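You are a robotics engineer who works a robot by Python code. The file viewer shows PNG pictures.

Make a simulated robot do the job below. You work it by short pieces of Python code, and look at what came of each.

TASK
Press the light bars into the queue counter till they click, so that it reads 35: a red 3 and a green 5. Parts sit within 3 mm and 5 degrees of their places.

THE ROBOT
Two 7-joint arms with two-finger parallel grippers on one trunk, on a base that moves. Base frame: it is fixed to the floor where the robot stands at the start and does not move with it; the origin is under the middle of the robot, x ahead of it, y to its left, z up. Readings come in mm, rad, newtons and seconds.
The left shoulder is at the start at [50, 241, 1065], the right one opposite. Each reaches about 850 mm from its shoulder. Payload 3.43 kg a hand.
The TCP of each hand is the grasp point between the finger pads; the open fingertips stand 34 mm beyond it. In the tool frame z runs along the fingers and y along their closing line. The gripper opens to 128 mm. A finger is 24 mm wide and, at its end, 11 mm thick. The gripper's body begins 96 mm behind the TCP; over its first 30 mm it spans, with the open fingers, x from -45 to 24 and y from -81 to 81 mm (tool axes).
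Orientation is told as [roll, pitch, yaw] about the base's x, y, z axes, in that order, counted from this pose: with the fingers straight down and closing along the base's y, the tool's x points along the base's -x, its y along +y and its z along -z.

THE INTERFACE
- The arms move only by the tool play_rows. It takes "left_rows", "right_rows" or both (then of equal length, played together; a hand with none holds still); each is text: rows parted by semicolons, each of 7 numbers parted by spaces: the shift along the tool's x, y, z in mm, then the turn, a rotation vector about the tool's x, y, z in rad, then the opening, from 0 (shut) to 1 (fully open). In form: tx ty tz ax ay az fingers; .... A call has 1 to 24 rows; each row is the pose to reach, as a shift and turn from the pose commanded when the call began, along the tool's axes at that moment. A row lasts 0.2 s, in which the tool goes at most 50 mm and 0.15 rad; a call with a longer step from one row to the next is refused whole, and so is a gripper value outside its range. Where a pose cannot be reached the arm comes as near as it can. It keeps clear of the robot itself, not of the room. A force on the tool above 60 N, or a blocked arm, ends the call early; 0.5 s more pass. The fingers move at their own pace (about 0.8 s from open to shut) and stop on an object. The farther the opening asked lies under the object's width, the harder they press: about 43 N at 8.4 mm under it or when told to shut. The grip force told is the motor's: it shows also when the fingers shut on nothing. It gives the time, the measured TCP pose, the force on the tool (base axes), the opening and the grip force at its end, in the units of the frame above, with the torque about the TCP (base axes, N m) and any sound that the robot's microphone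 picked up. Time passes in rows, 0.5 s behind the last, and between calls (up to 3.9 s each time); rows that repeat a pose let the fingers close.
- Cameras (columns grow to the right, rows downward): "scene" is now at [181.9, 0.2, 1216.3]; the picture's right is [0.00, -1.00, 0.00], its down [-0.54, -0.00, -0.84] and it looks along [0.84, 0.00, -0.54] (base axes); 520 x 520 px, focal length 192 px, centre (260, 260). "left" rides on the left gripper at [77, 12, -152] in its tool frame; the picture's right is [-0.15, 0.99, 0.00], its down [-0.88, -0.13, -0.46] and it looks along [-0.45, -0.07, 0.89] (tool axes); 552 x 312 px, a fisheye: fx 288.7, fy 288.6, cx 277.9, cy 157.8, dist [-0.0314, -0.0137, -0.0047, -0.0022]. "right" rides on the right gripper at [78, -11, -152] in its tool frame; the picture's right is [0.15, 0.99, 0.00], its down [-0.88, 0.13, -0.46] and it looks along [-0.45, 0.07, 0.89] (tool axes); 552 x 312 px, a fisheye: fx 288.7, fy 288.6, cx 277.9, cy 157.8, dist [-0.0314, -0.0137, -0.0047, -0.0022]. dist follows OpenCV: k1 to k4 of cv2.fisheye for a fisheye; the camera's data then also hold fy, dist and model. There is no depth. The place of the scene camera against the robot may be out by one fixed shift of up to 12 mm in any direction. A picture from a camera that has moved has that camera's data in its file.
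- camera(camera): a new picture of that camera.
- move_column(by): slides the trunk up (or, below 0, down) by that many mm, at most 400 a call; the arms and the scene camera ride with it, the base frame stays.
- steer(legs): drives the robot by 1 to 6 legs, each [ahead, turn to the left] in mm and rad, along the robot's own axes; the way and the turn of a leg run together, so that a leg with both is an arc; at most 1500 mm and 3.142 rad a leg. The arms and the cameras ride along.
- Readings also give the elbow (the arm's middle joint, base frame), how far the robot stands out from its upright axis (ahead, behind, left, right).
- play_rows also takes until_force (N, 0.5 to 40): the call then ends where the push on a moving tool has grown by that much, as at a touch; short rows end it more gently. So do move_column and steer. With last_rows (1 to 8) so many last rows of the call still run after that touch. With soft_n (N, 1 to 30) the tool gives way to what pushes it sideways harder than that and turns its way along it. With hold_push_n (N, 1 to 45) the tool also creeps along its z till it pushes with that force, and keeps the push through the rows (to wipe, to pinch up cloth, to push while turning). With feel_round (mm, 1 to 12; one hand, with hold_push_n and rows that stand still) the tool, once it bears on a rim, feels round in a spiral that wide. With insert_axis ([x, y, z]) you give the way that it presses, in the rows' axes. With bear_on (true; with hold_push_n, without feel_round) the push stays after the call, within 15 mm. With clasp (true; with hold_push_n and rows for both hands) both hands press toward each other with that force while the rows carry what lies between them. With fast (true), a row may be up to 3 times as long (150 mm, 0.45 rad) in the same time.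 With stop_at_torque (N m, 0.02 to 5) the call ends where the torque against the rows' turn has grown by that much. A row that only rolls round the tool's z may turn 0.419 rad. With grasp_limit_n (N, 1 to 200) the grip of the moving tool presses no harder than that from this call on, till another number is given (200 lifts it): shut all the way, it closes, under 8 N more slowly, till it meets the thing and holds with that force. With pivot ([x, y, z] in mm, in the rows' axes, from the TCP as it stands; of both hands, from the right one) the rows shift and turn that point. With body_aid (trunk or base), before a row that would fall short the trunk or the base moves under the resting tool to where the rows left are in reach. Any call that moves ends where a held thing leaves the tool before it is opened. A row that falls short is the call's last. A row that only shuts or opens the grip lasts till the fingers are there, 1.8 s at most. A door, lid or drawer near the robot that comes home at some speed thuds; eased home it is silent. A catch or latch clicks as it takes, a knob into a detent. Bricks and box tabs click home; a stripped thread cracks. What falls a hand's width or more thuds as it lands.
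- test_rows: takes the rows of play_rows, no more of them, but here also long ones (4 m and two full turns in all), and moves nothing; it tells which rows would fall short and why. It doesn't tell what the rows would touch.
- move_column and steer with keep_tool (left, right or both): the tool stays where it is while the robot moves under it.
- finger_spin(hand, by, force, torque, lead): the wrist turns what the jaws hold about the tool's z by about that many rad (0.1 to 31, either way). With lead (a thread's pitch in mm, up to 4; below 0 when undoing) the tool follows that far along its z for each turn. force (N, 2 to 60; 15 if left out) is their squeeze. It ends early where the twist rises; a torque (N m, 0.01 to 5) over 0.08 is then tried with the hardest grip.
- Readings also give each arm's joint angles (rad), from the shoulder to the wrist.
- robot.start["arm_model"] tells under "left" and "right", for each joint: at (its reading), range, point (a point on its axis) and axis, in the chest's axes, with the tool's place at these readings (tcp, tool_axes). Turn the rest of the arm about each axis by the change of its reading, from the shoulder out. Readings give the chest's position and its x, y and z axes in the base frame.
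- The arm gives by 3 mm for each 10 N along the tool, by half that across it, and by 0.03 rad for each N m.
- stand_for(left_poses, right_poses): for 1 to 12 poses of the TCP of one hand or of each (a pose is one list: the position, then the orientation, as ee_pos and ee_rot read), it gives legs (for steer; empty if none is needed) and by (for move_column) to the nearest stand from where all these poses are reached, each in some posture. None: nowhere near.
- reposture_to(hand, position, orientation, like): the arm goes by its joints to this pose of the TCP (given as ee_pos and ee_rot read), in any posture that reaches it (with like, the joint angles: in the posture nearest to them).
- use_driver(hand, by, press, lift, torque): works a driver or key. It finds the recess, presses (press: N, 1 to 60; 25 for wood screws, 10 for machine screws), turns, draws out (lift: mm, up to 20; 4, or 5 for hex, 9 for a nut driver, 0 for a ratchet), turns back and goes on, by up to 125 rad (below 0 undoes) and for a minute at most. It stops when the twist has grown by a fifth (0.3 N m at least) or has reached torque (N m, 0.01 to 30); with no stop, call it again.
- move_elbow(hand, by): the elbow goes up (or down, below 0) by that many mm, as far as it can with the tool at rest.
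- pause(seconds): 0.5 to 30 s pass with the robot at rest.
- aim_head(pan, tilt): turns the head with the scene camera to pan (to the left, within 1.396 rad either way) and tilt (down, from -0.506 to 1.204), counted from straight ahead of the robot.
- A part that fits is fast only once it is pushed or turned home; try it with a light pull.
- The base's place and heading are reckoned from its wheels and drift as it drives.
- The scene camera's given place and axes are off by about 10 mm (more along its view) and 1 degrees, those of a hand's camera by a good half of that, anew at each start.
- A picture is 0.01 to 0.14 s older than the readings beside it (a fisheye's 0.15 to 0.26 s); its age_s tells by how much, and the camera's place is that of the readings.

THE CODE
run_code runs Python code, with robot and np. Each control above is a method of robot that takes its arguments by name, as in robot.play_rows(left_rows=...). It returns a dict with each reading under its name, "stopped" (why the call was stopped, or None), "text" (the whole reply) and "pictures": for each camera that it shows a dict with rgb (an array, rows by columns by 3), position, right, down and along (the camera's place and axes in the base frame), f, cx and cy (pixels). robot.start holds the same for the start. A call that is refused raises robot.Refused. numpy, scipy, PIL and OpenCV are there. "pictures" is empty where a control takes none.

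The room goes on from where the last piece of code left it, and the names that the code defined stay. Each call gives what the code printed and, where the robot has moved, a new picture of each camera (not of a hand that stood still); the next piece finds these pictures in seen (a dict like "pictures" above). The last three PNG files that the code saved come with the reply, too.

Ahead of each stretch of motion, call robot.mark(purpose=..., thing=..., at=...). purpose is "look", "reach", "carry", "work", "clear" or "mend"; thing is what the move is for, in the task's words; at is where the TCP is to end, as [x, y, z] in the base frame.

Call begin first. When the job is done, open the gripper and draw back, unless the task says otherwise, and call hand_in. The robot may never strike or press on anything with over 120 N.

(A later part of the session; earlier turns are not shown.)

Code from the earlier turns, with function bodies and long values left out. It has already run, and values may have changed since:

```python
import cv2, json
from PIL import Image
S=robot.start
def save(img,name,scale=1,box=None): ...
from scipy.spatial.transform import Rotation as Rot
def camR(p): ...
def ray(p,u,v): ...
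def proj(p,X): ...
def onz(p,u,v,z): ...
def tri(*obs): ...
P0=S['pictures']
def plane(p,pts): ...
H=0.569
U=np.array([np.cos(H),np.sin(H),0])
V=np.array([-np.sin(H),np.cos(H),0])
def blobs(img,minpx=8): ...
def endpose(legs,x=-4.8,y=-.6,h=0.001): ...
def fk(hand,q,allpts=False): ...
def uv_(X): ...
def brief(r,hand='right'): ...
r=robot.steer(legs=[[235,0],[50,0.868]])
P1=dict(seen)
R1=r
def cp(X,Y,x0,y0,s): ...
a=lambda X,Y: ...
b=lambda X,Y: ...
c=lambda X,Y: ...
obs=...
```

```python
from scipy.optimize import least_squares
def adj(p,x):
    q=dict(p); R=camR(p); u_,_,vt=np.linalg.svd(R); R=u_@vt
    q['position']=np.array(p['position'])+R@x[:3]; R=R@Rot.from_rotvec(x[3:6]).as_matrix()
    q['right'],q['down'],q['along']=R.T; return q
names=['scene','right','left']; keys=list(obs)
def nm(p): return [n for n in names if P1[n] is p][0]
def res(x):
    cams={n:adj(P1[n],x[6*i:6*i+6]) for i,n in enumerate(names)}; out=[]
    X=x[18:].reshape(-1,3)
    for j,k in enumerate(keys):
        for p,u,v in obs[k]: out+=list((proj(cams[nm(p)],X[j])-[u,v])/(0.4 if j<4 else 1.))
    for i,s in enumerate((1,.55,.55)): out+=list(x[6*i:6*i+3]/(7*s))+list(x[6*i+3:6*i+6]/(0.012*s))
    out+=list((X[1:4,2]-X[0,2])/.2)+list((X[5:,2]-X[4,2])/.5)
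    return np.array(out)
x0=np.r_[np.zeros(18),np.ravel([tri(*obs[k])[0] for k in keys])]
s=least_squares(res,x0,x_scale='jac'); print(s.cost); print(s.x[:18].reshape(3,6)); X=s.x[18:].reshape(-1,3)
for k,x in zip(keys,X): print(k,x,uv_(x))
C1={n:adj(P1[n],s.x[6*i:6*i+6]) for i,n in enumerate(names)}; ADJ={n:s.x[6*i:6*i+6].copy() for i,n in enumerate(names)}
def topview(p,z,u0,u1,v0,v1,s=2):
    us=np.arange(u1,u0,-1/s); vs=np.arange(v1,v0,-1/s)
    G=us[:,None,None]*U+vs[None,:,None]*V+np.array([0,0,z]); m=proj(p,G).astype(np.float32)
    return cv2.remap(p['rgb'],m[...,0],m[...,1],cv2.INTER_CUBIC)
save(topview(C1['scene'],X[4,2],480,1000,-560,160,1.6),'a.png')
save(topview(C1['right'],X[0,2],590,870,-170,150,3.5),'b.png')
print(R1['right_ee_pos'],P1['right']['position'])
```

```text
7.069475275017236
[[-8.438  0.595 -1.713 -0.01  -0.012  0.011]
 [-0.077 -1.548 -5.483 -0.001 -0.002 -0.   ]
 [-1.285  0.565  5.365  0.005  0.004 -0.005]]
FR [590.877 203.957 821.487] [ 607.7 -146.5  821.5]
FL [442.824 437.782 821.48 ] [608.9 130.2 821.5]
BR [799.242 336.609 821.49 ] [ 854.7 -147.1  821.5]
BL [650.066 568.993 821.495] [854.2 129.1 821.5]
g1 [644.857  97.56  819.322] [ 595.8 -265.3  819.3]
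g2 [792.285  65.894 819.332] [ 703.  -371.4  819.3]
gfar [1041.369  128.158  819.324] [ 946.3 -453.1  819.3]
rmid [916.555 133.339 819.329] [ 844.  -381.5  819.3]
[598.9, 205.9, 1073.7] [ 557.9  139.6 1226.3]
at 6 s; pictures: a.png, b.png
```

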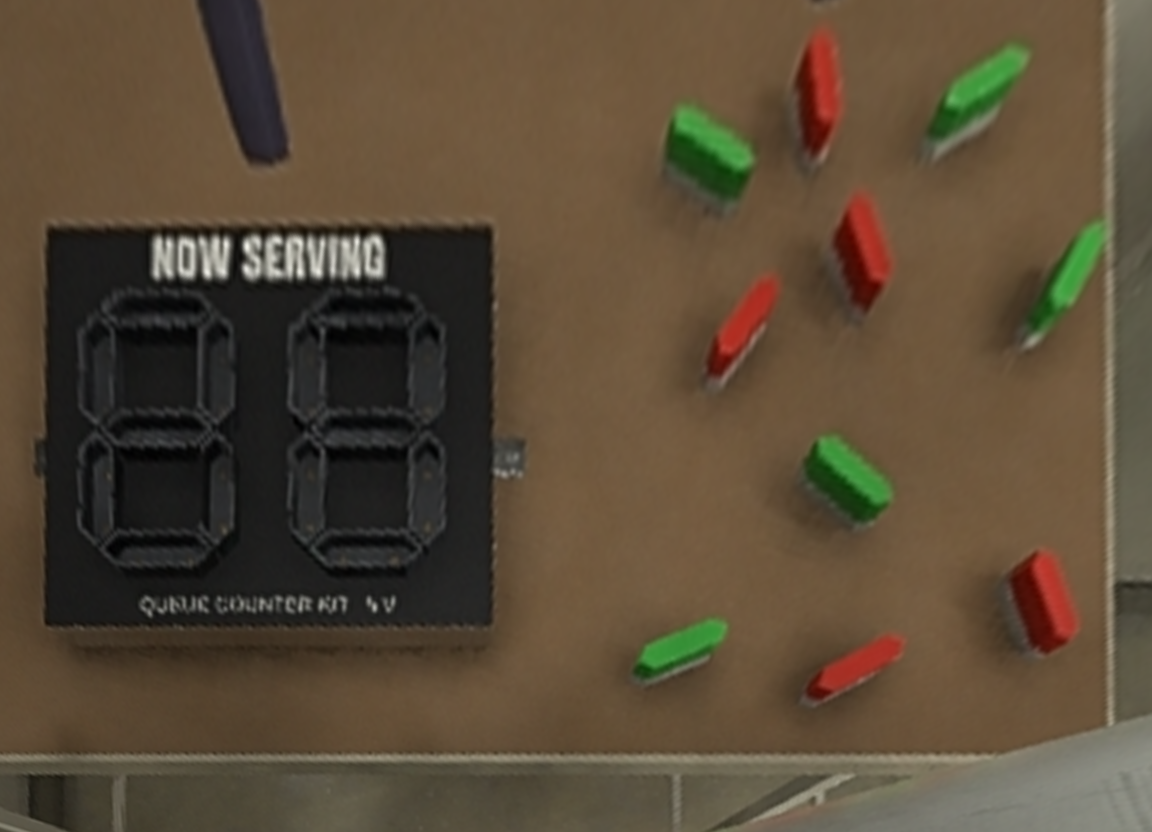

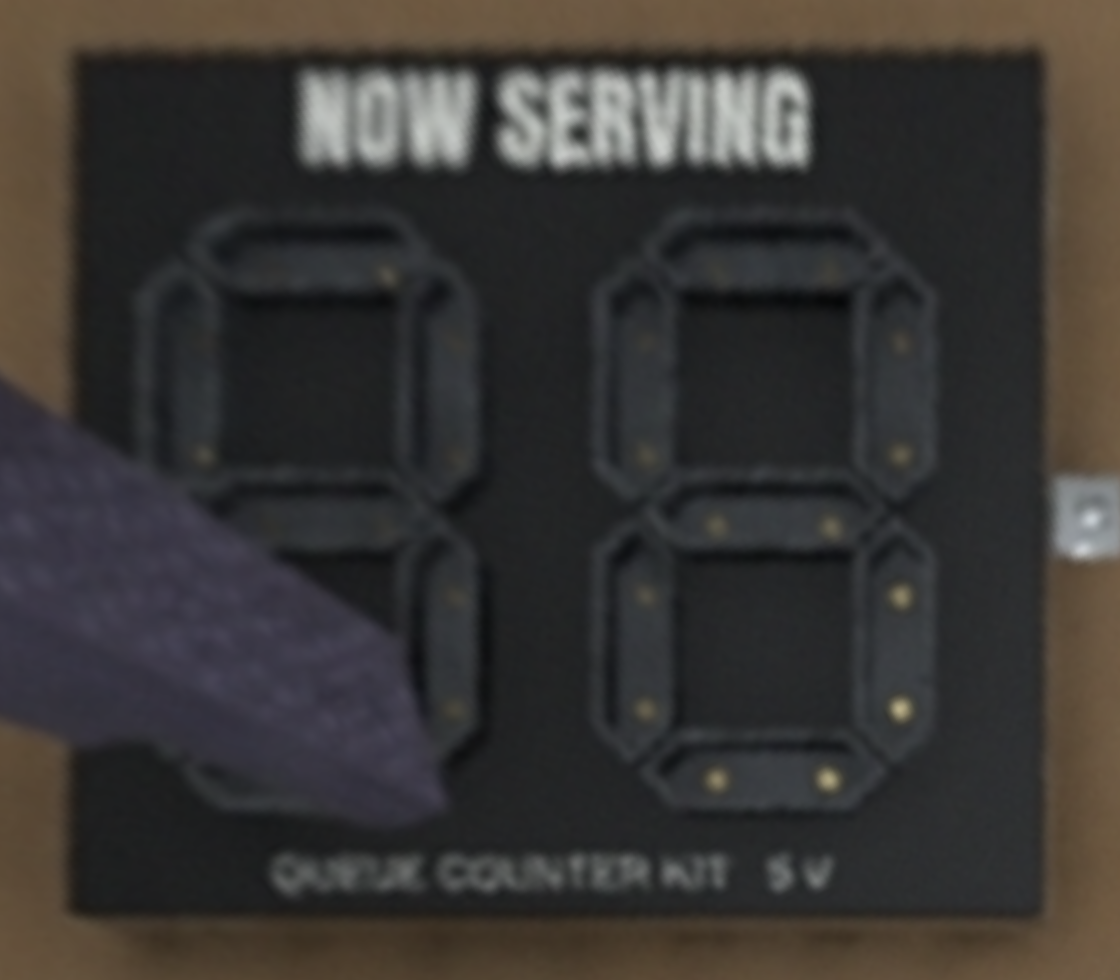

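```python
D0=np.diag([-1.,1,-1])
def Rof(rpy): return Rot.from_euler('xyz',rpy).as_matrix()@D0
def pose(r,h='right'): return np.array(r[h+'_ee_pos'],float),Rof(r[h+'_ee_rot'])
def avgpic(cam='right',n=4):
    ps=[robot.camera(camera=cam)['pictures'][cam] for i in range(n)]
    q=dict(ps[-1]); q['rgb']=np.mean([p['rgb'].astype(np.float32) for p in ps],0); return q
for rr,p in ((S,P0['right']),(R1,P1['right'])):
    P,R=pose(rr); print(R.T@(p['position']-P)); print(R.T@camR(p))
def draw(p,polys,name,scale=4,box=None,pts=(),gain=1):
    if box is None: box=(0,0,p['rgb'].shape[1],p['rgb'].shape[0])
    box=[int(max(0,box[0])),int(max(0,box[1])),int(box[2]),int(box[3])]
    im=cv2.resize(p['rgb'][box[1]:box[3],box[0]:box[2]].astype(np.float32),None,fx=scale,fy=scale,interpolation=cv2.INTER_CUBIC)
    im=np.ascontiguousarray(np.clip(im*gain,0,255).astype(np.uint8))
    f=lambda q:((np.asarray(q)-box[:2]+.5)*scale-.5)
    for poly in polys: cv2.polylines(im,[np.round(f(proj(p,poly))*16).astype(np.int32)],True,(255,255,0),1,cv2.LINE_AA,4)
    for q in pts: cv2.circle(im,tuple(int(x) for x in np.round(f(q))),1,(0,255,255),-1)
    if name: Image.fromarray(im).save(name)
    return im
P,R=pose(R1)
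fing=lambda w:[np.array([[12,s*w/2,34],[-12,s*w/2,34],[-12,s*w/2,0],[-12,s*w/2,-40],[12,s*w/2,-40],[12,s*w/2,0],[12,s*w/2,34],[12,s*(w/2+11),34]]) for s in (1,-1)]
pa=avgpic(); 
draw(pa,[P+f@R.T for f in fing(127.9)],'a.png',4,(110,90,450,240),gain=1.5)
def rowtxt(P0_,R0_,poses):
    out=[]
    for P,R,g in poses:
        t=R0_.T@(P-P0_); a=Rot.from_matrix(R0_.T@R).as_rotvec()
        out.append('%.2f %.2f %.2f %.4f %.4f %.4f %.3f'%(*t,*a,g))
    return '; '.join(out)
W=lambda u,v,z:u*U+v*V+np.array([0,0,z])
Ry=lambda a:Rof([0,0,a])
for nm_,u,v,a_ in (('G1',595,-265,-63),('R1',582,-374,-57)):
    print(nm_,robot.test_rows(right_rows=rowtxt(P,R,[(W(u,v,910),Ry(H+np.radians(a_)),.3),(W(u,v,848),Ry(H+np.radians(a_)),.3)]))['text'])
```

```text
[  78.352  -10.392 -151.965]
[[ 0.147 -0.88  -0.452]
 [ 0.989  0.133  0.064]
 [ 0.004 -0.457  0.89 ]]
[  76.949  -11.186 -152.7  ]
[[ 0.146 -0.881 -0.45 ]
 [ 0.989  0.13   0.067]
 [-0.    -0.455  0.891]]
G1 every row is in reach
R1 right hand would fall short: row 2 (row 2: joint 4 at its end (1 is at the shoulder); short by 21.0 mm and 0.0 rad; the last pose is in reach with the trunk moved by -50.0 mm; with body_aid the robot looks for a place from which the rows are in reach)
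at 6 s; pictures: scene, a.png
```

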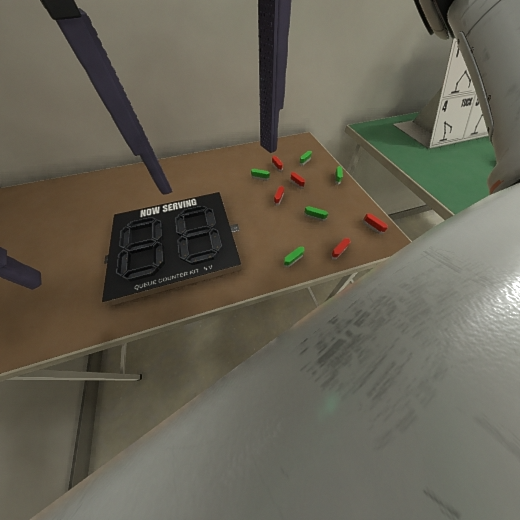

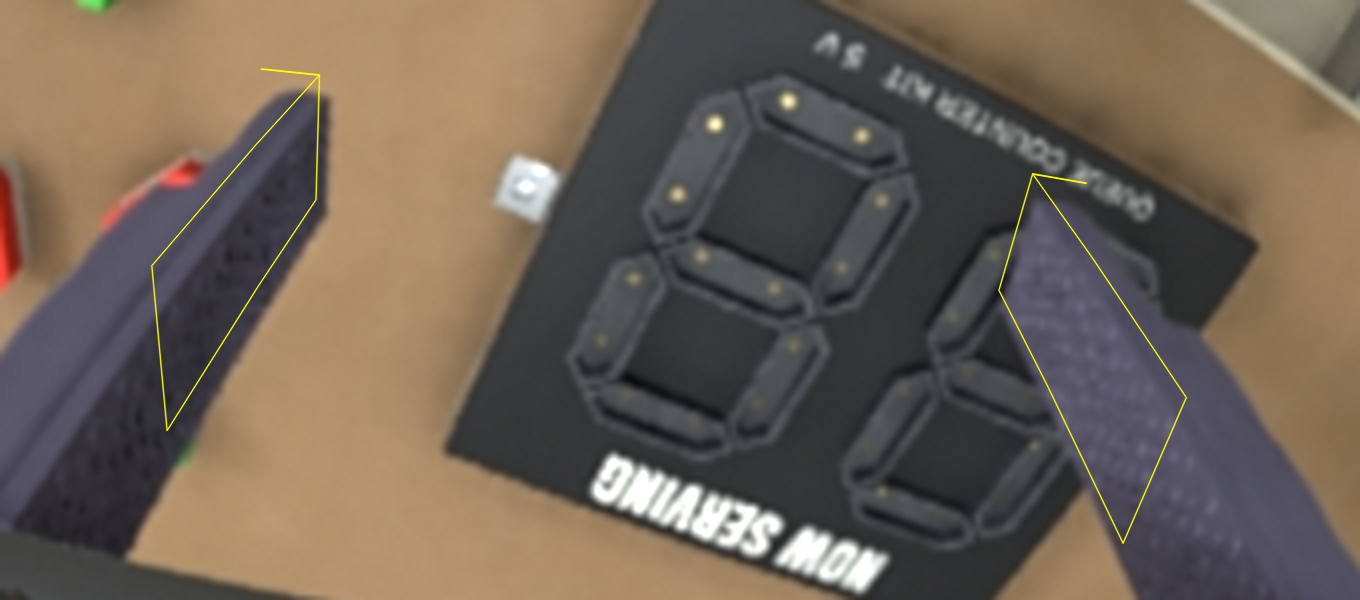

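```python
Mr=np.array([[0.1463,0.9892,0.],[-0.88,0.1302,-0.4569],[-0.452,0.0669,0.8895]]).T
u_,_,vt=np.linalg.svd(Mr); Mr=u_@vt; Mp=np.array([77.3,-11.1,-152.3])
def toolpose(p):
    Rc=camR(p); u_,_,vt=np.linalg.svd(Rc); R=(u_@vt)@Mr.T
    return np.array(p['position'])-R@Mp,R
def rpy(R): return Rot.from_matrix(R@D0).as_euler('xyz')
VIEWS={'v1':pa}; READ={'v1':R1}
from scipy.ndimage import gaussian_filter1d
def plan(wps,vmax=42,wmax=0.135,smooth=0.45,ease=1.6):
    # wps: list of (P,R,g); flowing path through them, eased at both ends
    Ps=[];Qs=[];Gs=[];R0_=wps[0][1];k=40
    for (Pa,Ra,ga),(Pb,Rb,gb) in zip(wps[:-1],wps[1:]):
        qa=Rot.from_matrix(R0_.T@Ra).as_rotvec(); qb=Rot.from_matrix(R0_.T@Rb).as_rotvec()
        n=max(2,int(k*max(np.linalg.norm(Pb-Pa)/vmax,np.linalg.norm(qb-qa)/wmax)))
        for s in np.arange(n)/n: Ps.append(Pa+(Pb-Pa)*s);Qs.append(qa+(qb-qa)*s);Gs.append(ga+(gb-ga)*s)
    Ps.append(Pb);Qs.append(qb);Gs.append(gb)
    A=np.c_[Ps,Qs,Gs]; pad=int(4*k*smooth)+2
    A=gaussian_filter1d(np.r_[[A[0]]*pad,A,[A[-1]]*pad],k*smooth,axis=0,mode='nearest')
    d=np.diff(A,axis=0); s=np.r_[0,np.cumsum(np.maximum(np.linalg.norm(d[:,:3],axis=1)/vmax,np.linalg.norm(d[:,3:6],axis=1)/wmax)+1e-9)]
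    N=int(np.ceil(s[-1]+ease)); t=np.linspace(0,N,400); v=np.minimum(1,np.minimum(t,N-t)/ease); c=np.r_[0,np.cumsum((v[1:]+v[:-1])/2)]; c*=s[-1]/c[-1]
    out=[]
    for i in range(1,N+1):
        si=np.interp(i,t,c); a=np.array([np.interp(si,s,A[:,j]) for j in range(7)]) if i<N else A[-1]
        out.append((a[:3],R0_@Rot.from_rotvec(a[3:6]).as_matrix(),float(np.clip(a[6],0,1))))
    return out
robot.mark(purpose='reach',thing='red light bar',at=[599,206,1014])
r=robot.move_column(by=-60); brief(r); brief(r,'left')
VIEWS['v2']=avgpic(); READ['v2']=r; LV=avgpic('left')
P,R=toolpose(VIEWS['v2']); print(P,rpy(R)); P,R=toolpose(VIEWS['v1']); print(P,rpy(R))
PL,RL=pose(r,'left')
print(robot.test_rows(left_rows=rowtxt(PL,RL,[(W(470,330,935),RL,1)]))['text'])
```

```text
t 7.0 stopped None
   right_ee_pos [599.8, 207.0, 1014.4]
   right_ee_rot [0.002, -0.002, 0.869]
   right_ft_force [0.4, 0.1, -0.8]
   right_moment [0.0, 0.04, 0.01]
   right_width 127.9
   right_grasp_force 0.0
   right_joint angles [1.951, 0.553, -1.194, 1.824, -1.068, 2.011, -1.693]
   right_elbow [766.3, -3.5, 1113.0]
   chest position [277.1, 19.2, 1005.3]
t 7.0 stopped None
   left_ee_pos [374.3, 447.8, 935.9]
   left_ee_rot [0.0, -0.001, 0.872]
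   left_ft_force [0.6, -0.7, -0.2]
   left_moment [0.0, 0.02, -0.02]
   left_width 127.9
   left_grasp_force 0.0
   left_joint angles [1.92, 0.838, -1.44, 1.927, -1.204, 1.845, -1.984]
   left_elbow [91.5, 510.5, 1082.7]
   chest position [277.1, 19.2, 1005.3]
[ 598.286  205.942 1014.17 ] [0.002 0.001 0.869]
[ 599.006  205.804 1073.915] [0.002 0.001 0.869]
every row is in reach
at 7 s; pictures: scene, right, left
```

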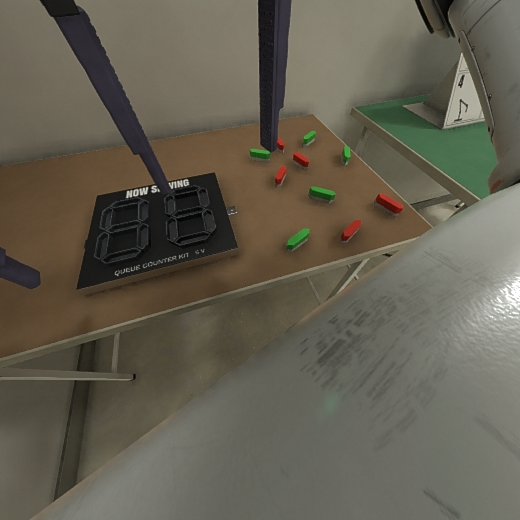

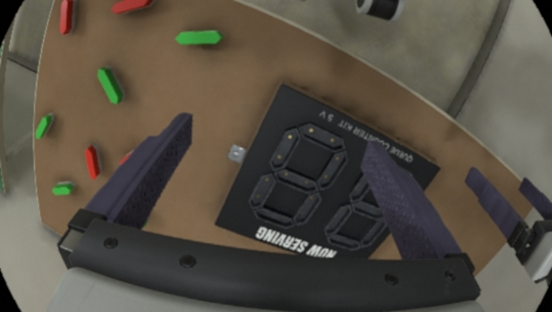

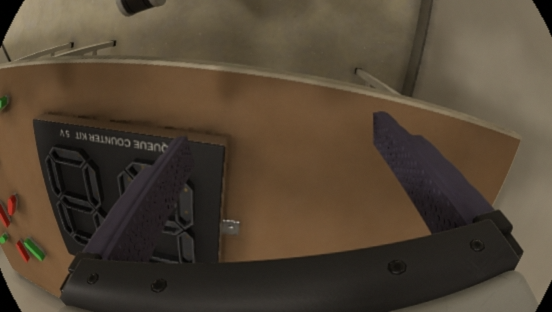

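```python
GO=0.32
CMD=list(toolpose(VIEWS['v2']))+[1.0]
LOG=[]
def play(rows,**kw):
    global CMD
    txt=rowtxt(CMD[0],CMD[1],rows)
    r=robot.play_rows(right_rows=txt,**kw)
    CMD=list(rows[-1]); LOG.append(r); 
    print('\n'.join(l for l in r['text'].split('\n') if not l.startswith(('left_','trunk','stands','chest axes','head','robot x'))))
    return r
def test(rows):
    t=robot.test_rows(right_rows=rowtxt(CMD[0],CMD[1],rows))['text']; print(len(rows),t); return 'every row' in t
def look(name,r,n=4):
    VIEWS[name]=avgpic('right',n); READ[name]=r; P,R=toolpose(VIEWS[name])
    print(name,'tool',uv_(P),rpy(R),'minus cmd',P-CMD[0],Rot.from_matrix(R@CMD[1].T).as_rotvec()); return VIEWS[name]
Rt=Ry(H+np.radians(-57))
rows=plan([tuple(CMD),(W(582,-374,935),Rt,GO),(W(582,-374,905),Rt,GO)])
n=len(rows); sm=lambda s:s*s*(3-2*s)
lrows=[(PL+(W(470,330,940)-PL)*sm((i+1)/n),RL,1.) for i in range(n)]
if test(rows):
    robot.mark(purpose='reach',thing='red light bar',at=W(582,-374,850).tolist())
    r=play(rows,left_rows=rowtxt(PL,RL,lrows)); p=look('v3',r); save(p['rgb'],'a.png',2.5)
```

```text
12 every row is in reach
t: 9.9
right_ee_pos: [692.3, -1.5, 904.3]
right_ee_rot: [0.004, 0.001, -0.427]
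right_ft_force: [0.7, -0.8, 0.4]
right_moment: [0.0, 0.01, 0.01]
right_width: 40.9
right_grasp_force: 0.0
right_joint angles: [2.138, 1.513, -1.552, 2.395, -1.1, 1.929, -0.878]
right_elbow: [750.9, -271.8, 1028.4]
left joints allow a turn about the tool's z of: [0.524, -5.411]
right joints allow a turn about the tool's z of: [3.84, -2.094]
chest position: [277.2, 19.3, 1005.6]
v3 tool [ 581.3 -373.2  904.2] [ 0.002  0.003 -0.426] minus cmd [-1.003  0.344 -0.803] [ 0.003  0.002 -0.001]
at 10 s; pictures: scene, right, left, a.png
```

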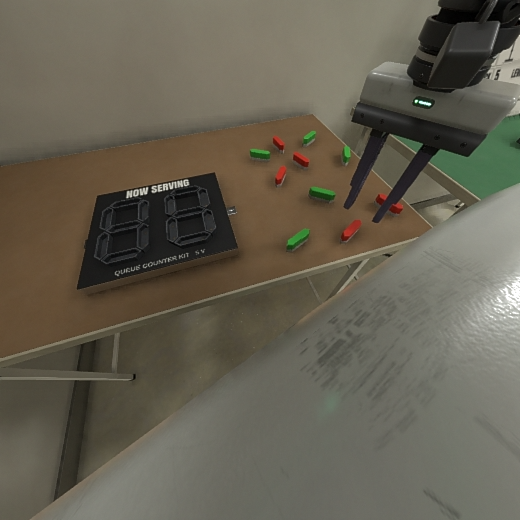

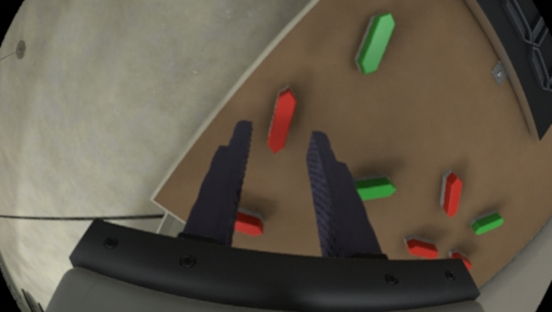

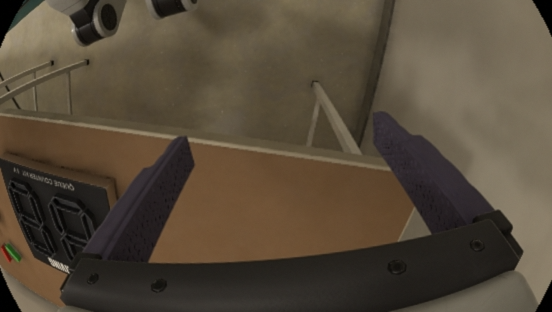

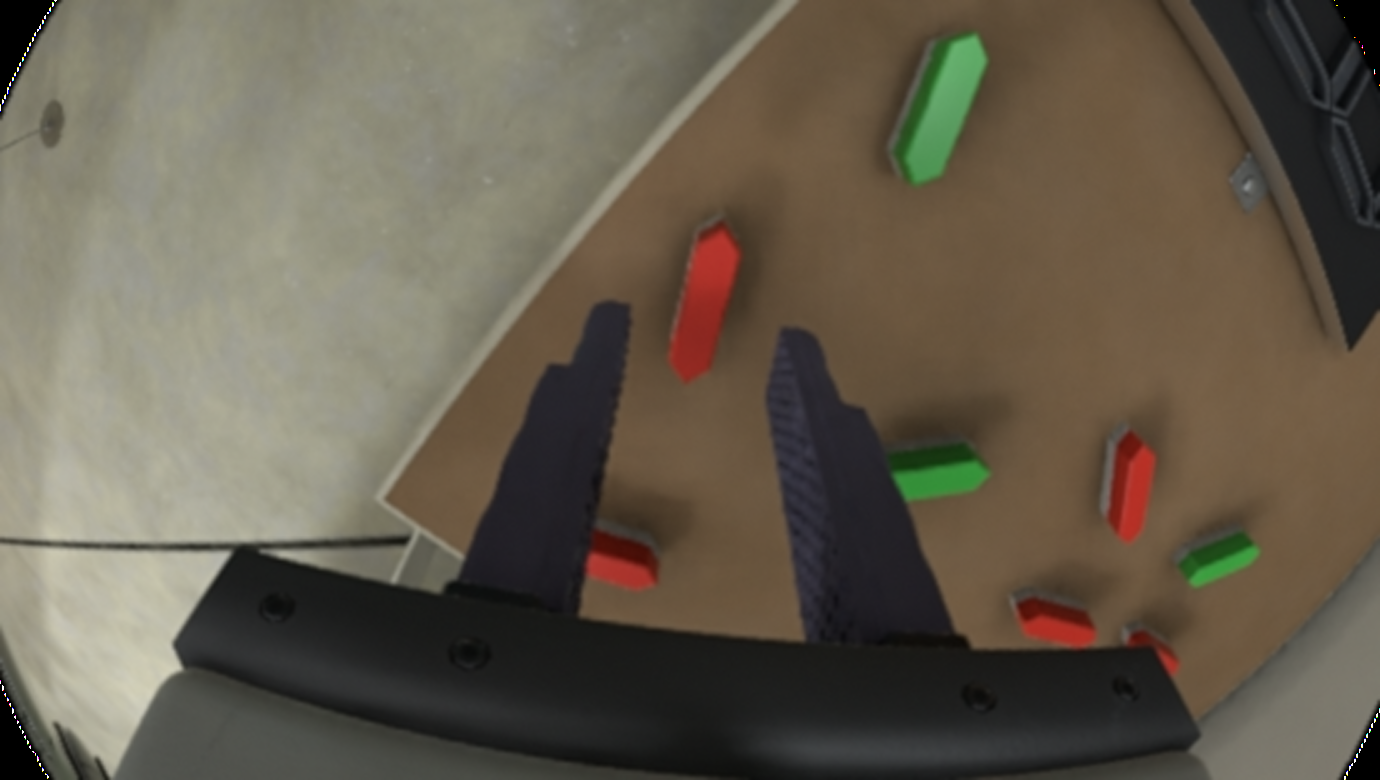

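```python
from scipy.ndimage import map_coordinates, gaussian_filter
def save(img,name,scale=1,box=None,gain=1):
    img=np.asarray(img,np.float32)
    if box is not None: img=img[box[1]:box[3],box[0]:box[2]]
    if scale!=1: img=cv2.resize(img,None,fx=scale,fy=scale,interpolation=cv2.INTER_CUBIC)
    Image.fromarray(np.clip(img*gain,0,255).astype(np.uint8)).save(name)
def hexa(L,Wd,t): return np.array([[L/2,0],[L/2-t,Wd/2],[-L/2+t,Wd/2],[-L/2,0],[-L/2+t,-Wd/2],[L/2-t,-Wd/2]])
def barlocal(dim):
    L,Wd,t,h=dim; hx=hexa(L,Wd,t); return np.r_[np.c_[hx,np.zeros(6)],np.c_[hx,-h*np.ones(6)]]
def barpts(b,z,dim): return W(b[0],b[1],z)+barlocal(dim)@Rot.from_euler('z',H+b[2]).as_matrix().T
def chroma(p,c):
    a=p['rgb'].astype(float)
    return a[...,0]-1.3*a[...,1] if c=='R' else a[...,1]-0.9*a[...,0]
def samp(im,xy): return map_coordinates(im,[xy[...,1],xy[...,0]],order=1,mode='nearest')
def edgepts(p,X,c,rng=3,occl=None):
    # outline points of a coloured bar: (vertex i, vertex j, pixel)
    q=proj(p,X); hull=cv2.convexHull(q.astype(np.float32),returnPoints=False).ravel(); ch=chroma(p,c); cen=q.mean(0); out=[]
    ts=np.arange(-rng,rng+.01,.25); hh,ww=ch.shape
    for i,j in zip(hull,np.roll(hull,-1)):
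        d=q[j]-q[i]; l=np.linalg.norm(d)
        if l<3: continue
        n=np.array([d[1],-d[0]])/l; n*=np.sign(n@(q[i]-cen)); k=max(1,int((l-2)/1.5))
        for s in (1.2+(l-2.4)*(np.arange(k)+.5)/k)/l:
            m=q[i]+d*s
            if not(3<m[0]<ww-4 and 3<m[1]<hh-4): continue
            if occl is not None and occl[int(round(m[1])),int(round(m[0]))]: continue
            pr=samp(ch,m+ts[:,None]*n); g=-gaussian_filter1d(pr,2,order=1,mode='nearest')*4; k0=np.argmax(g)
            if g[k0]<7 or k0<2 or k0>len(ts)-3: continue
            w=np.clip(g-.5*g[k0],0,None)*(abs(ts-ts[k0])<1.8); e=m+n*(w@ts/w.sum())
            o=[samp(p['rgb'][...,cc].astype(float),(e+n*2.5)[None])[0] for cc in range(3)]
            if o[2]>1.12*o[1] and occl is None: continue
            out.append((i,j,e))
    if not out: return None
    return np.array([o[0] for o in out]),np.array([o[1] for o in out]),np.array([o[2] for o in out])
def edgeres(p,X,E):
    q=proj(p,X); a,b=q[E[0]],q[E[1]]; d=b-a; d/=np.linalg.norm(d,axis=1)[:,None]; e=E[2]-a
    return d[:,0]*e[:,1]-d[:,1]*e[:,0]
BARS={k:np.array([u,v,np.radians(a_)]) for k,(u,v,a_) in dict(G1=(595,-265,-63),R1=(582,-374,-57),R2=(625,-491,25),G2=(701,-370,48),R3=(797,-304,-31),R4=(844,-379,20),G3=(905,-284,52),R5=(944,-351,5),G4=(941,-451,-55),G5=(828,-508,-35)).items()}
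DIM=np.array([62,15,7.5,14.]); ZT=826.; XC=ADJ['right'].copy()
BOARD=np.array([720,-7.5,0,822.5,72,128,16.])  # u v yaw zdot pitch digit-spacing dot-offset
SEG=dict(a=(1,0,1),b=(.5,-.5,0),c=(-.5,-.5,0),d=(-1,0,1),e=(-.5,.5,0),f=(.5,.5,0),g=(0,0,1))
def socket(name,B):
    du,dv,hz=SEG[name[1]]; x=du*B[4]; y=dv*B[4]+(.5 if name[0]=='L' else -.5)*B[5]; c,s=np.cos(B[2]),np.sin(B[2])
    return np.array([B[0]+c*x-s*y,B[1]+s*x+c*y,B[2]-hz*np.pi/2])
SN=[d+s for d in 'LR' for s in 'abcdefg']
def dots(B):
    out=[]
    for n in SN:
        u,v,a_=socket(n,B)
        for s in (1,-1): out.append(W(u+s*B[6]*np.cos(a_),v+s*B[6]*np.sin(a_),B[3]))
    return np.array(out)
for nme,f in (('v2','a.png'),('v3','b.png')):
    p=adj(VIEWS[nme],XC); draw(p,[barpts(b,ZT,DIM)[:6] for b in BARS.values()],f,3,(20,0,460,270) if nme=='v2' else (220,0,552,280),pts=proj(p,dots(BOARD)))
save(VIEWS['v3']['rgb'],'c.png',7,(250,0,410,165),1.4)
```

```text
at 10 s; pictures: a.png, b.png, c.png
```

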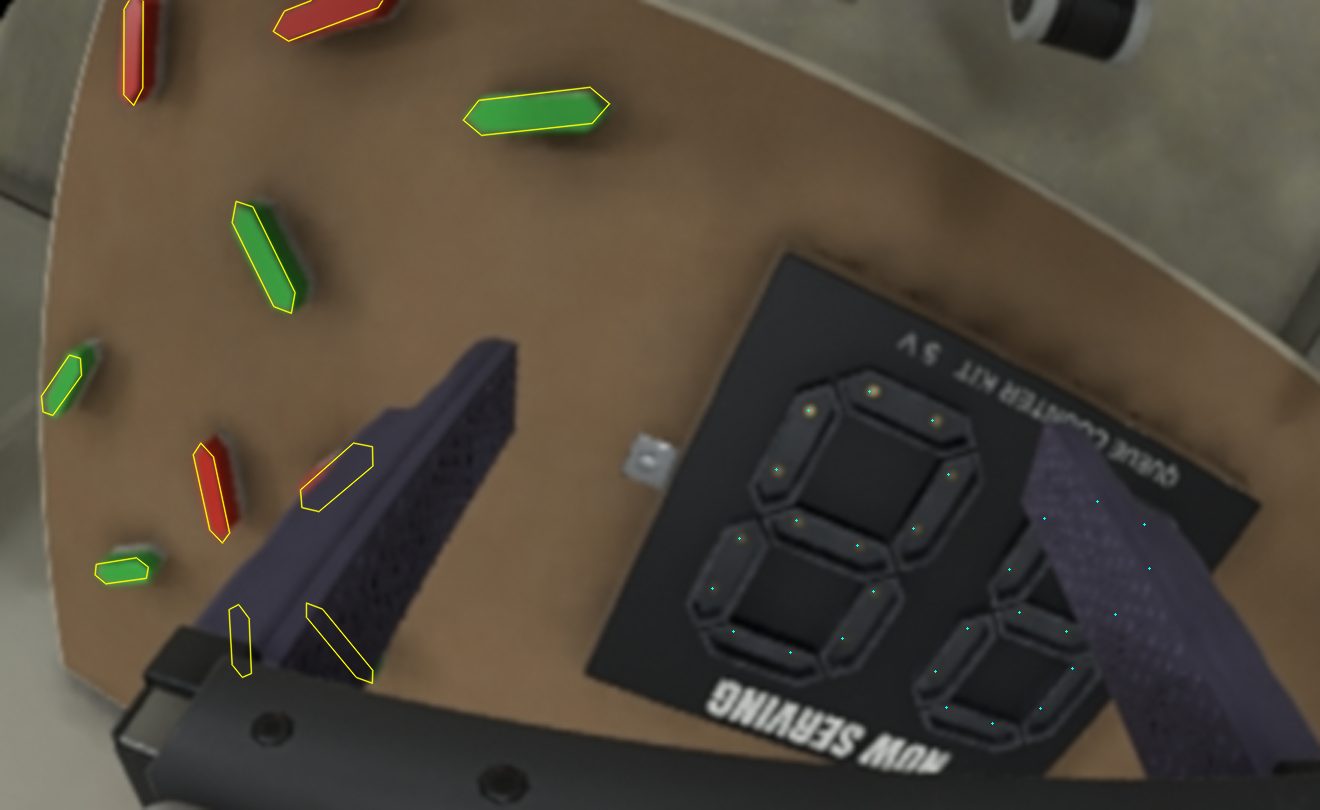

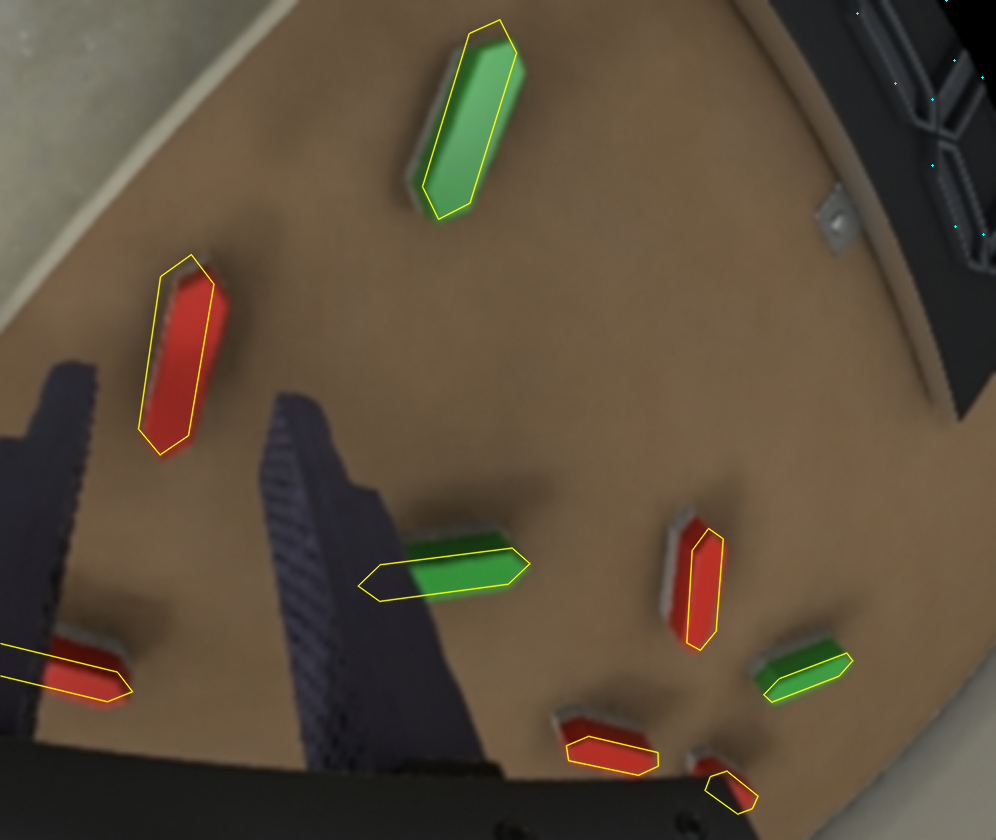

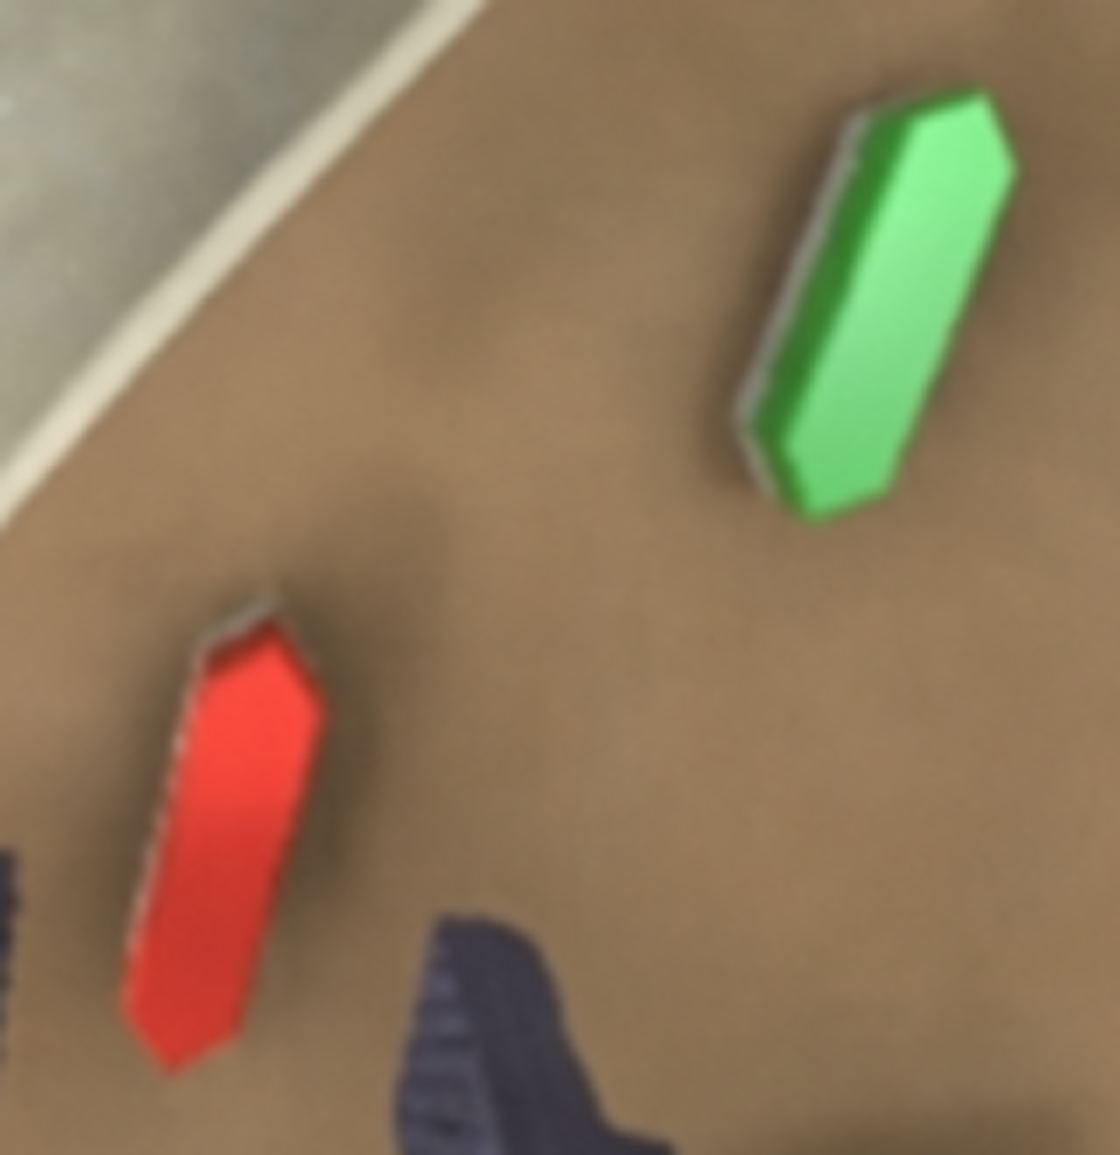

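```python
def toolcam(p,XC_):
    q=dict(p); q['position']=Mp; q['right'],q['down'],q['along']=Mr.T; return adj(q,XC_)
def occmask(p,w,grow=3,held=None):
    tc=toolcam(p,XC); m=np.zeros(p['rgb'].shape[:2],np.uint8)
    for s in (1,-1):
        for (z0,z1,t0,t1) in ((34,8,10,12),(9,-25,18,21),(-25,-60,21,24),(-60,-96,24,26)):
            X=np.array([[x,s*(w/2+y),z] for x in (12,-12) for z,t in ((z0,t0),(z1,t1)) for y in (0,t)])
            cv2.fillConvexPoly(m,cv2.convexHull(np.round(proj(tc,X)).astype(np.int32)),1)
    cv2.fillPoly(m,[np.array([[40,312],[70,255],[95,218],[180,236],[280,250],[380,257],[464,258],[482,295],[520,312]])],1)
    if held is not None: cv2.fillConvexPoly(m,cv2.convexHull(np.round(proj(tc,held)).astype(np.int32)),1)
    yy,xx=np.mgrid[:312,:552]; m[np.hypot(xx-277.9,yy-157.8)>292]=1
    return cv2.dilate(m,np.ones((2*grow+1,2*grow+1),np.uint8))>0
def finddots(p,B,occl,rad=3):
    a=p['rgb'].astype(float); y=(a[...,0]+a[...,1])/2-a[...,2]; ys=gaussian_filter(y,1)-gaussian_filter(y,3); out=[]
    for i,q in enumerate(proj(p,dots(B))):
        x0,y0=int(round(q[0])),int(round(q[1]))
        if not(rad+5<x0<552-rad-6 and rad+5<y0<312-rad-6) or occl[y0,x0]: continue
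        d=dots(B)[i]-p['position']; a_=H+socket(SN[i//2],B)[2]
        if abs(d@np.array([-np.sin(a_),np.cos(a_),0])/d[2])>0.6: continue
        win=ys[y0-rad:y0+rad+1,x0-rad:x0+rad+1]; k=np.unravel_index(np.argmax(win),win.shape)
        if win.max()<5 or min(k)==0 or max(k)==2*rad: continue
        cy,cx=y0-rad+k[0],x0-rad+k[1]; w=np.clip(ys[cy-4:cy+5,cx-4:cx+5]-.4*win.max(),0,None); gy,gx=np.mgrid[-4:5,-4:5]
        out.append((i,cx+(w*gx).sum()/w.sum(),cy+(w*gy).sum()/w.sum()))
    return np.array(out)
VB={n:list(BARS) for n in ('v1','v2','v3')}; DV={}
EXTRA=lambda xc:[]
def bundle(vn,iters=4,rngs=(6,4,3,2.5),sp=(.35,.0012)):
    global XC,DIM,ZT,BOARD
    bn=list(BARS)
    for n in vn: DV.setdefault(n,np.zeros(6))
    for it in range(iters):
        E=[];Dd=[]
        for n in vn:
            p=adj(VIEWS[n],XC+DV[n]); oc=occmask(p,READ[n]['right_width'],4)
            for k in VB[n]:
                e=edgepts(p,barpts(BARS[k],ZT,DIM),k[0],rngs[min(it,len(rngs)-1)],oc)
                if e is not None and len(e[0])>8: E.append((n,k,e))
            d=finddots(p,BOARD,oc)
            if len(d): Dd.append((n,d))
        b0=np.ravel([BARS[k] for k in bn]); B0=BOARD.copy()
        def f(x,split=False):
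            xc,dim,z,B=x[:6],x[6:10],x[10],x[11:18]; bs=dict(zip(bn,x[18:18+3*len(bn)].reshape(-1,3))); dv=dict(zip(vn,x[18+3*len(bn):].reshape(-1,6)))
            cams={n:adj(VIEWS[n],xc+dv[n]) for n in vn}; DD=dots(B)
            o1=[edgeres(cams[n],barpts(bs[k],z,dim),e)/.7 for n,k,e in E]
            o2=[((proj(cams[n],DD[d[:,0].astype(int)])-d[:,1:])/.3).ravel() for n,d in Dd]
            if split: return o1,o2
            o3=[xc[:3]/4,xc[3:]/.008,(x[18:18+3*len(bn)]-b0)/20,(B-B0)/20,np.array(EXTRA(xc))]+[np.r_[dv[n][:3]/sp[0],dv[n][3:]/sp[1]] for n in vn]
            return np.concatenate(o1+o2+o3)
        x0=np.r_[XC,DIM,ZT,BOARD,b0,np.ravel([DV[n] for n in vn])]
        s=least_squares(f,x0,x_scale='jac',loss='soft_l1',f_scale=1.5,max_nfev=15); x=s.x
        XC,DIM,ZT,BOARD=x[:6],x[6:10],x[10],x[11:18]; BARS.update(zip(bn,x[18:18+3*len(bn)].reshape(-1,3))); DV.update(zip(vn,x[18+3*len(bn):].reshape(-1,6)))
    sd=np.sqrt(np.diag(np.linalg.pinv(s.jac.T@s.jac))); o1,o2=f(x,True)
    print('XC',XC[:3],XC[3:]*1000,'+-',sd[:3],sd[3:6]*1000); print('DIM',DIM,'ZT',ZT,sd[10]); print('BOARD',BOARD,sd[11:18])
    print([(n,k,len(o),round(.7*np.sqrt(np.mean(o**2)),2).item()) for (n,k,e),o in zip(E,o1)])
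    print([(n,len(d),round(.3*np.sqrt(np.mean(o**2)),2).item()) for (n,d),o in zip(Dd,o2)])
    for n in vn: print(n,DV[n][:3],DV[n][3:]*1000)
bundle(['v1','v2','v3'])
for k,b in BARS.items(): print(k,b[:2],np.degrees(b[2]).round(1))
draw(toolcam(VIEWS['v2'],XC),fing(127.9),'a.png',5,(140,100,420,200),gain=1.8)
draw(toolcam(VIEWS['v3'],XC),fing(40.9),'b.png',8,(205,100,355,220),gain=1.8)
```

```text
XC [-1.028 -5.508 -2.249] [-8.695 -2.037 -1.464] +- [1.059 2.545 4.069] [2.71  3.854 6.465]
DIM [57.622 14.431  6.613 14.873] ZT 821.3703916569525 4.934348521234786
BOARD [716.911 -11.511   0.001 827.851  71.054 124.593  15.787] [3.007 2.971 0.007 6.335 0.917 1.575 0.223]
[('v1', 'G1', 46, 0.21), ('v1', 'R1', 22, 0.26), ('v1', 'R2', 33, 0.15), ('v1', 'G2', 40, 0.85), ('v1', 'R4', 29, 0.2), ('v1', 'G4', 20, 0.39), ('v1', 'G5', 24, 0.59), ('v2', 'G1', 55, 0.26), ('v2', 'R1', 25, 0.34), ('v2', 'R2', 36, 0.12), ('v2', 'G2', 48, 0.16), ('v2', 'R4', 28, 0.12), ('v2', 'G4', 22, 0.17), ('v2', 'G5', 28, 0.71), ('v3', 'G1', 86, 0.38), ('v3', 'R1', 82, 0.21), ('v3', 'R2', 32, 0.12), ('v3', 'G2', 27, 0.25), ('v3', 'R3', 54, 0.15), ('v3', 'R4', 25, 0.13), ('v3', 'G3', 41, 0.13)]
[('v1', 13, 0.09), ('v2', 11, 0.1)]
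v1 [ 0.132 -0.034 -0.13 ] [ 0.106  0.187 -0.607]
v2 [-0.161  0.011  0.15 ] [-0.478 -0.306 -0.26 ]
v3 [ 0.018 -0.008 -0.035] [0.199 0.071 0.893]
G1 [ 597.887 -266.608] -67.7
R1 [ 586.279 -376.017] -62.0
R2 [ 627.421 -493.574] 19.5
G2 [ 704.276 -371.372] 49.9
R3 [ 799.445 -305.399] -36.2
R4 [ 846.936 -380.977] 19.0
G3 [ 909.2   -284.435] 55.5
R5 [ 944. -351.] 5.0
G4 [ 947.004 -451.664] -56.5
G5 [ 829.302 -508.998] -29.1
at 10 s; pictures: a.png, b.png
```

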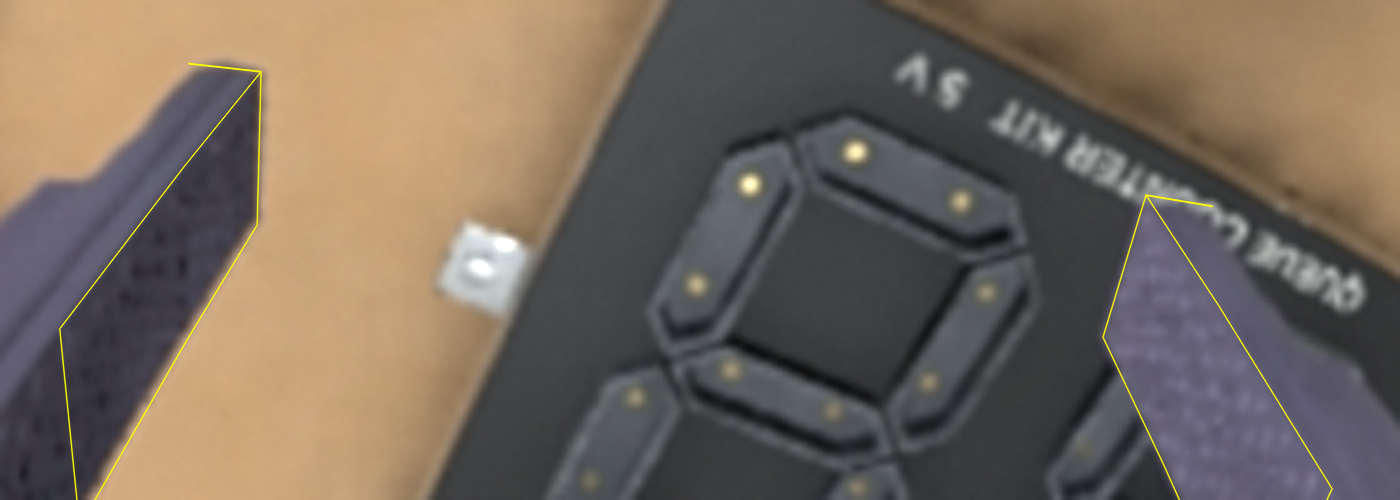

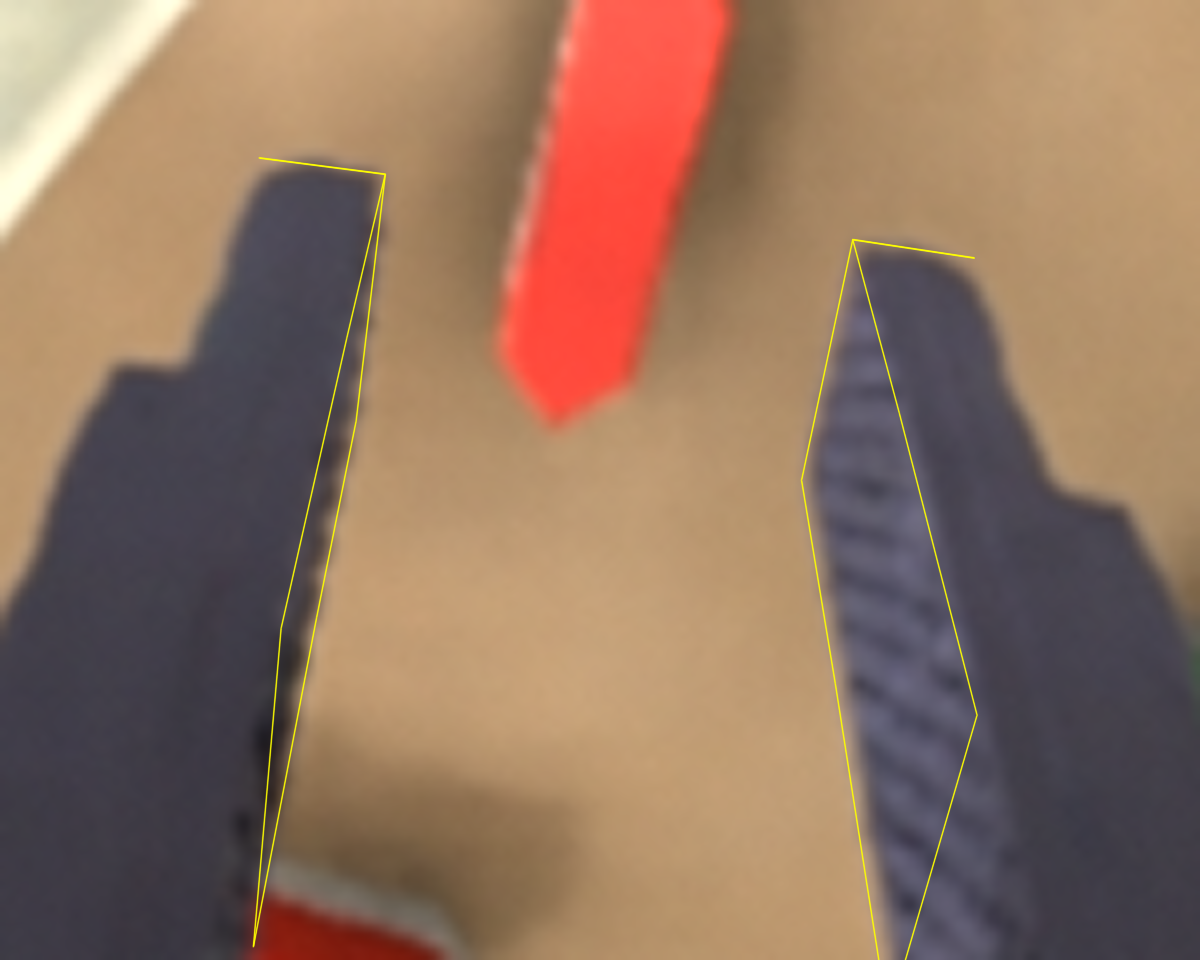

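```python
FO=[((12,-64,34),cp(262,68,140,100,5)),((-12,-64,34),cp(257,222,140,100,5)),((12,64,34),cp(1147,198,140,100,5)),((-12,64,34),cp(1104,337,140,100,5)),
    ((12,-20.45,34),cp(387,176,205,100,8)),((12,20.45,34),cp(857,246,205,100,8)),((-12,20.45,34),cp(811,480,205,100,8))]
FX=np.array([f[0] for f in FO],float); FP=np.array([f[1] for f in FO])
EXTRA=lambda xc:((proj(toolcam(VIEWS['v1'],xc),FX)-FP)/.7).ravel()
bundle(['v1','v2','v3'],2,(2.5,2))
for k in ('R1','G1'): b=BARS[k]; print(k,b[:2],np.degrees(b[2]).round(1))
cam=lambda n:adj(VIEWS[n],XC+DV.get(n,0))
def rim(n,B,L,Wd,z):
    b=socket(n,B); return barpts(b,z,(L,Wd,Wd/2,0))[:6]
p=cam('v3')
polys=[barpts(BARS[k],z,DIM)[:6] for k in ('G1','R3','G3','R4','G2') for z in (ZT,ZT-24)]
draw(p,polys,'a.png',8,(370,160,520,270),gain=1.6)
save(p['rgb'],'b.png',7,(440,0,552,150),2.2)
draw(cam('v2'),[rim(n,BOARD,68,18.5,BOARD[3]+7) for n in ('Rg','Rd','Ra','Lb')],'c.png',7,(240,110,400,260),gain=2.4)
```

```text
XC [-1.4   -5.409 -1.988] [-7.808 -1.495 -2.411] +- [0.485 0.516 0.784] [2.219 2.233 2.258]
DIM [57.8   14.46   6.682 15.011] ZT 820.8757884938063 1.685928482676803
BOARD [716.929 -11.402   0.002 826.912  71.141 124.752  15.807] [2.411 2.258 0.003 4.72  0.917 1.578 0.223]
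[('v1', 'G1', 47, 0.17), ('v1', 'R1', 22, 0.19), ('v1', 'R2', 31, 0.12), ('v1', 'G2', 40, 0.12), ('v1', 'R4', 28, 0.15), ('v1', 'G4', 22, 0.2), ('v1', 'G5', 26, 0.43), ('v2', 'G1', 55, 0.2), ('v2', 'R1', 25, 0.28), ('v2', 'R2', 36, 0.1), ('v2', 'G2', 49, 0.13), ('v2', 'R4', 28, 0.11), ('v2', 'G4', 22, 0.09), ('v2', 'G5', 28, 0.5), ('v3', 'G1', 86, 0.25), ('v3', 'R1', 83, 0.17), ('v3', 'R2', 30, 0.09), ('v3', 'G2', 27, 0.16), ('v3', 'R3', 54, 0.12), ('v3', 'R4', 25, 0.1), ('v3', 'G3', 41, 0.09)]
[('v1', 13, 0.09), ('v2', 11, 0.11)]
v1 [ 0.153 -0.045 -0.172] [ 0.182  0.292 -0.483]
v2 [-0.093 -0.064  0.198] [-0.3   -0.185  0.117]
v3 [ 0.068  0.102 -0.026] [-0.077  0.133  0.689]
R1 [ 586.315 -376.359] -61.9
G1 [ 597.851 -266.824] -67.6
at 10 s; pictures: a.png, b.png, c.png
```

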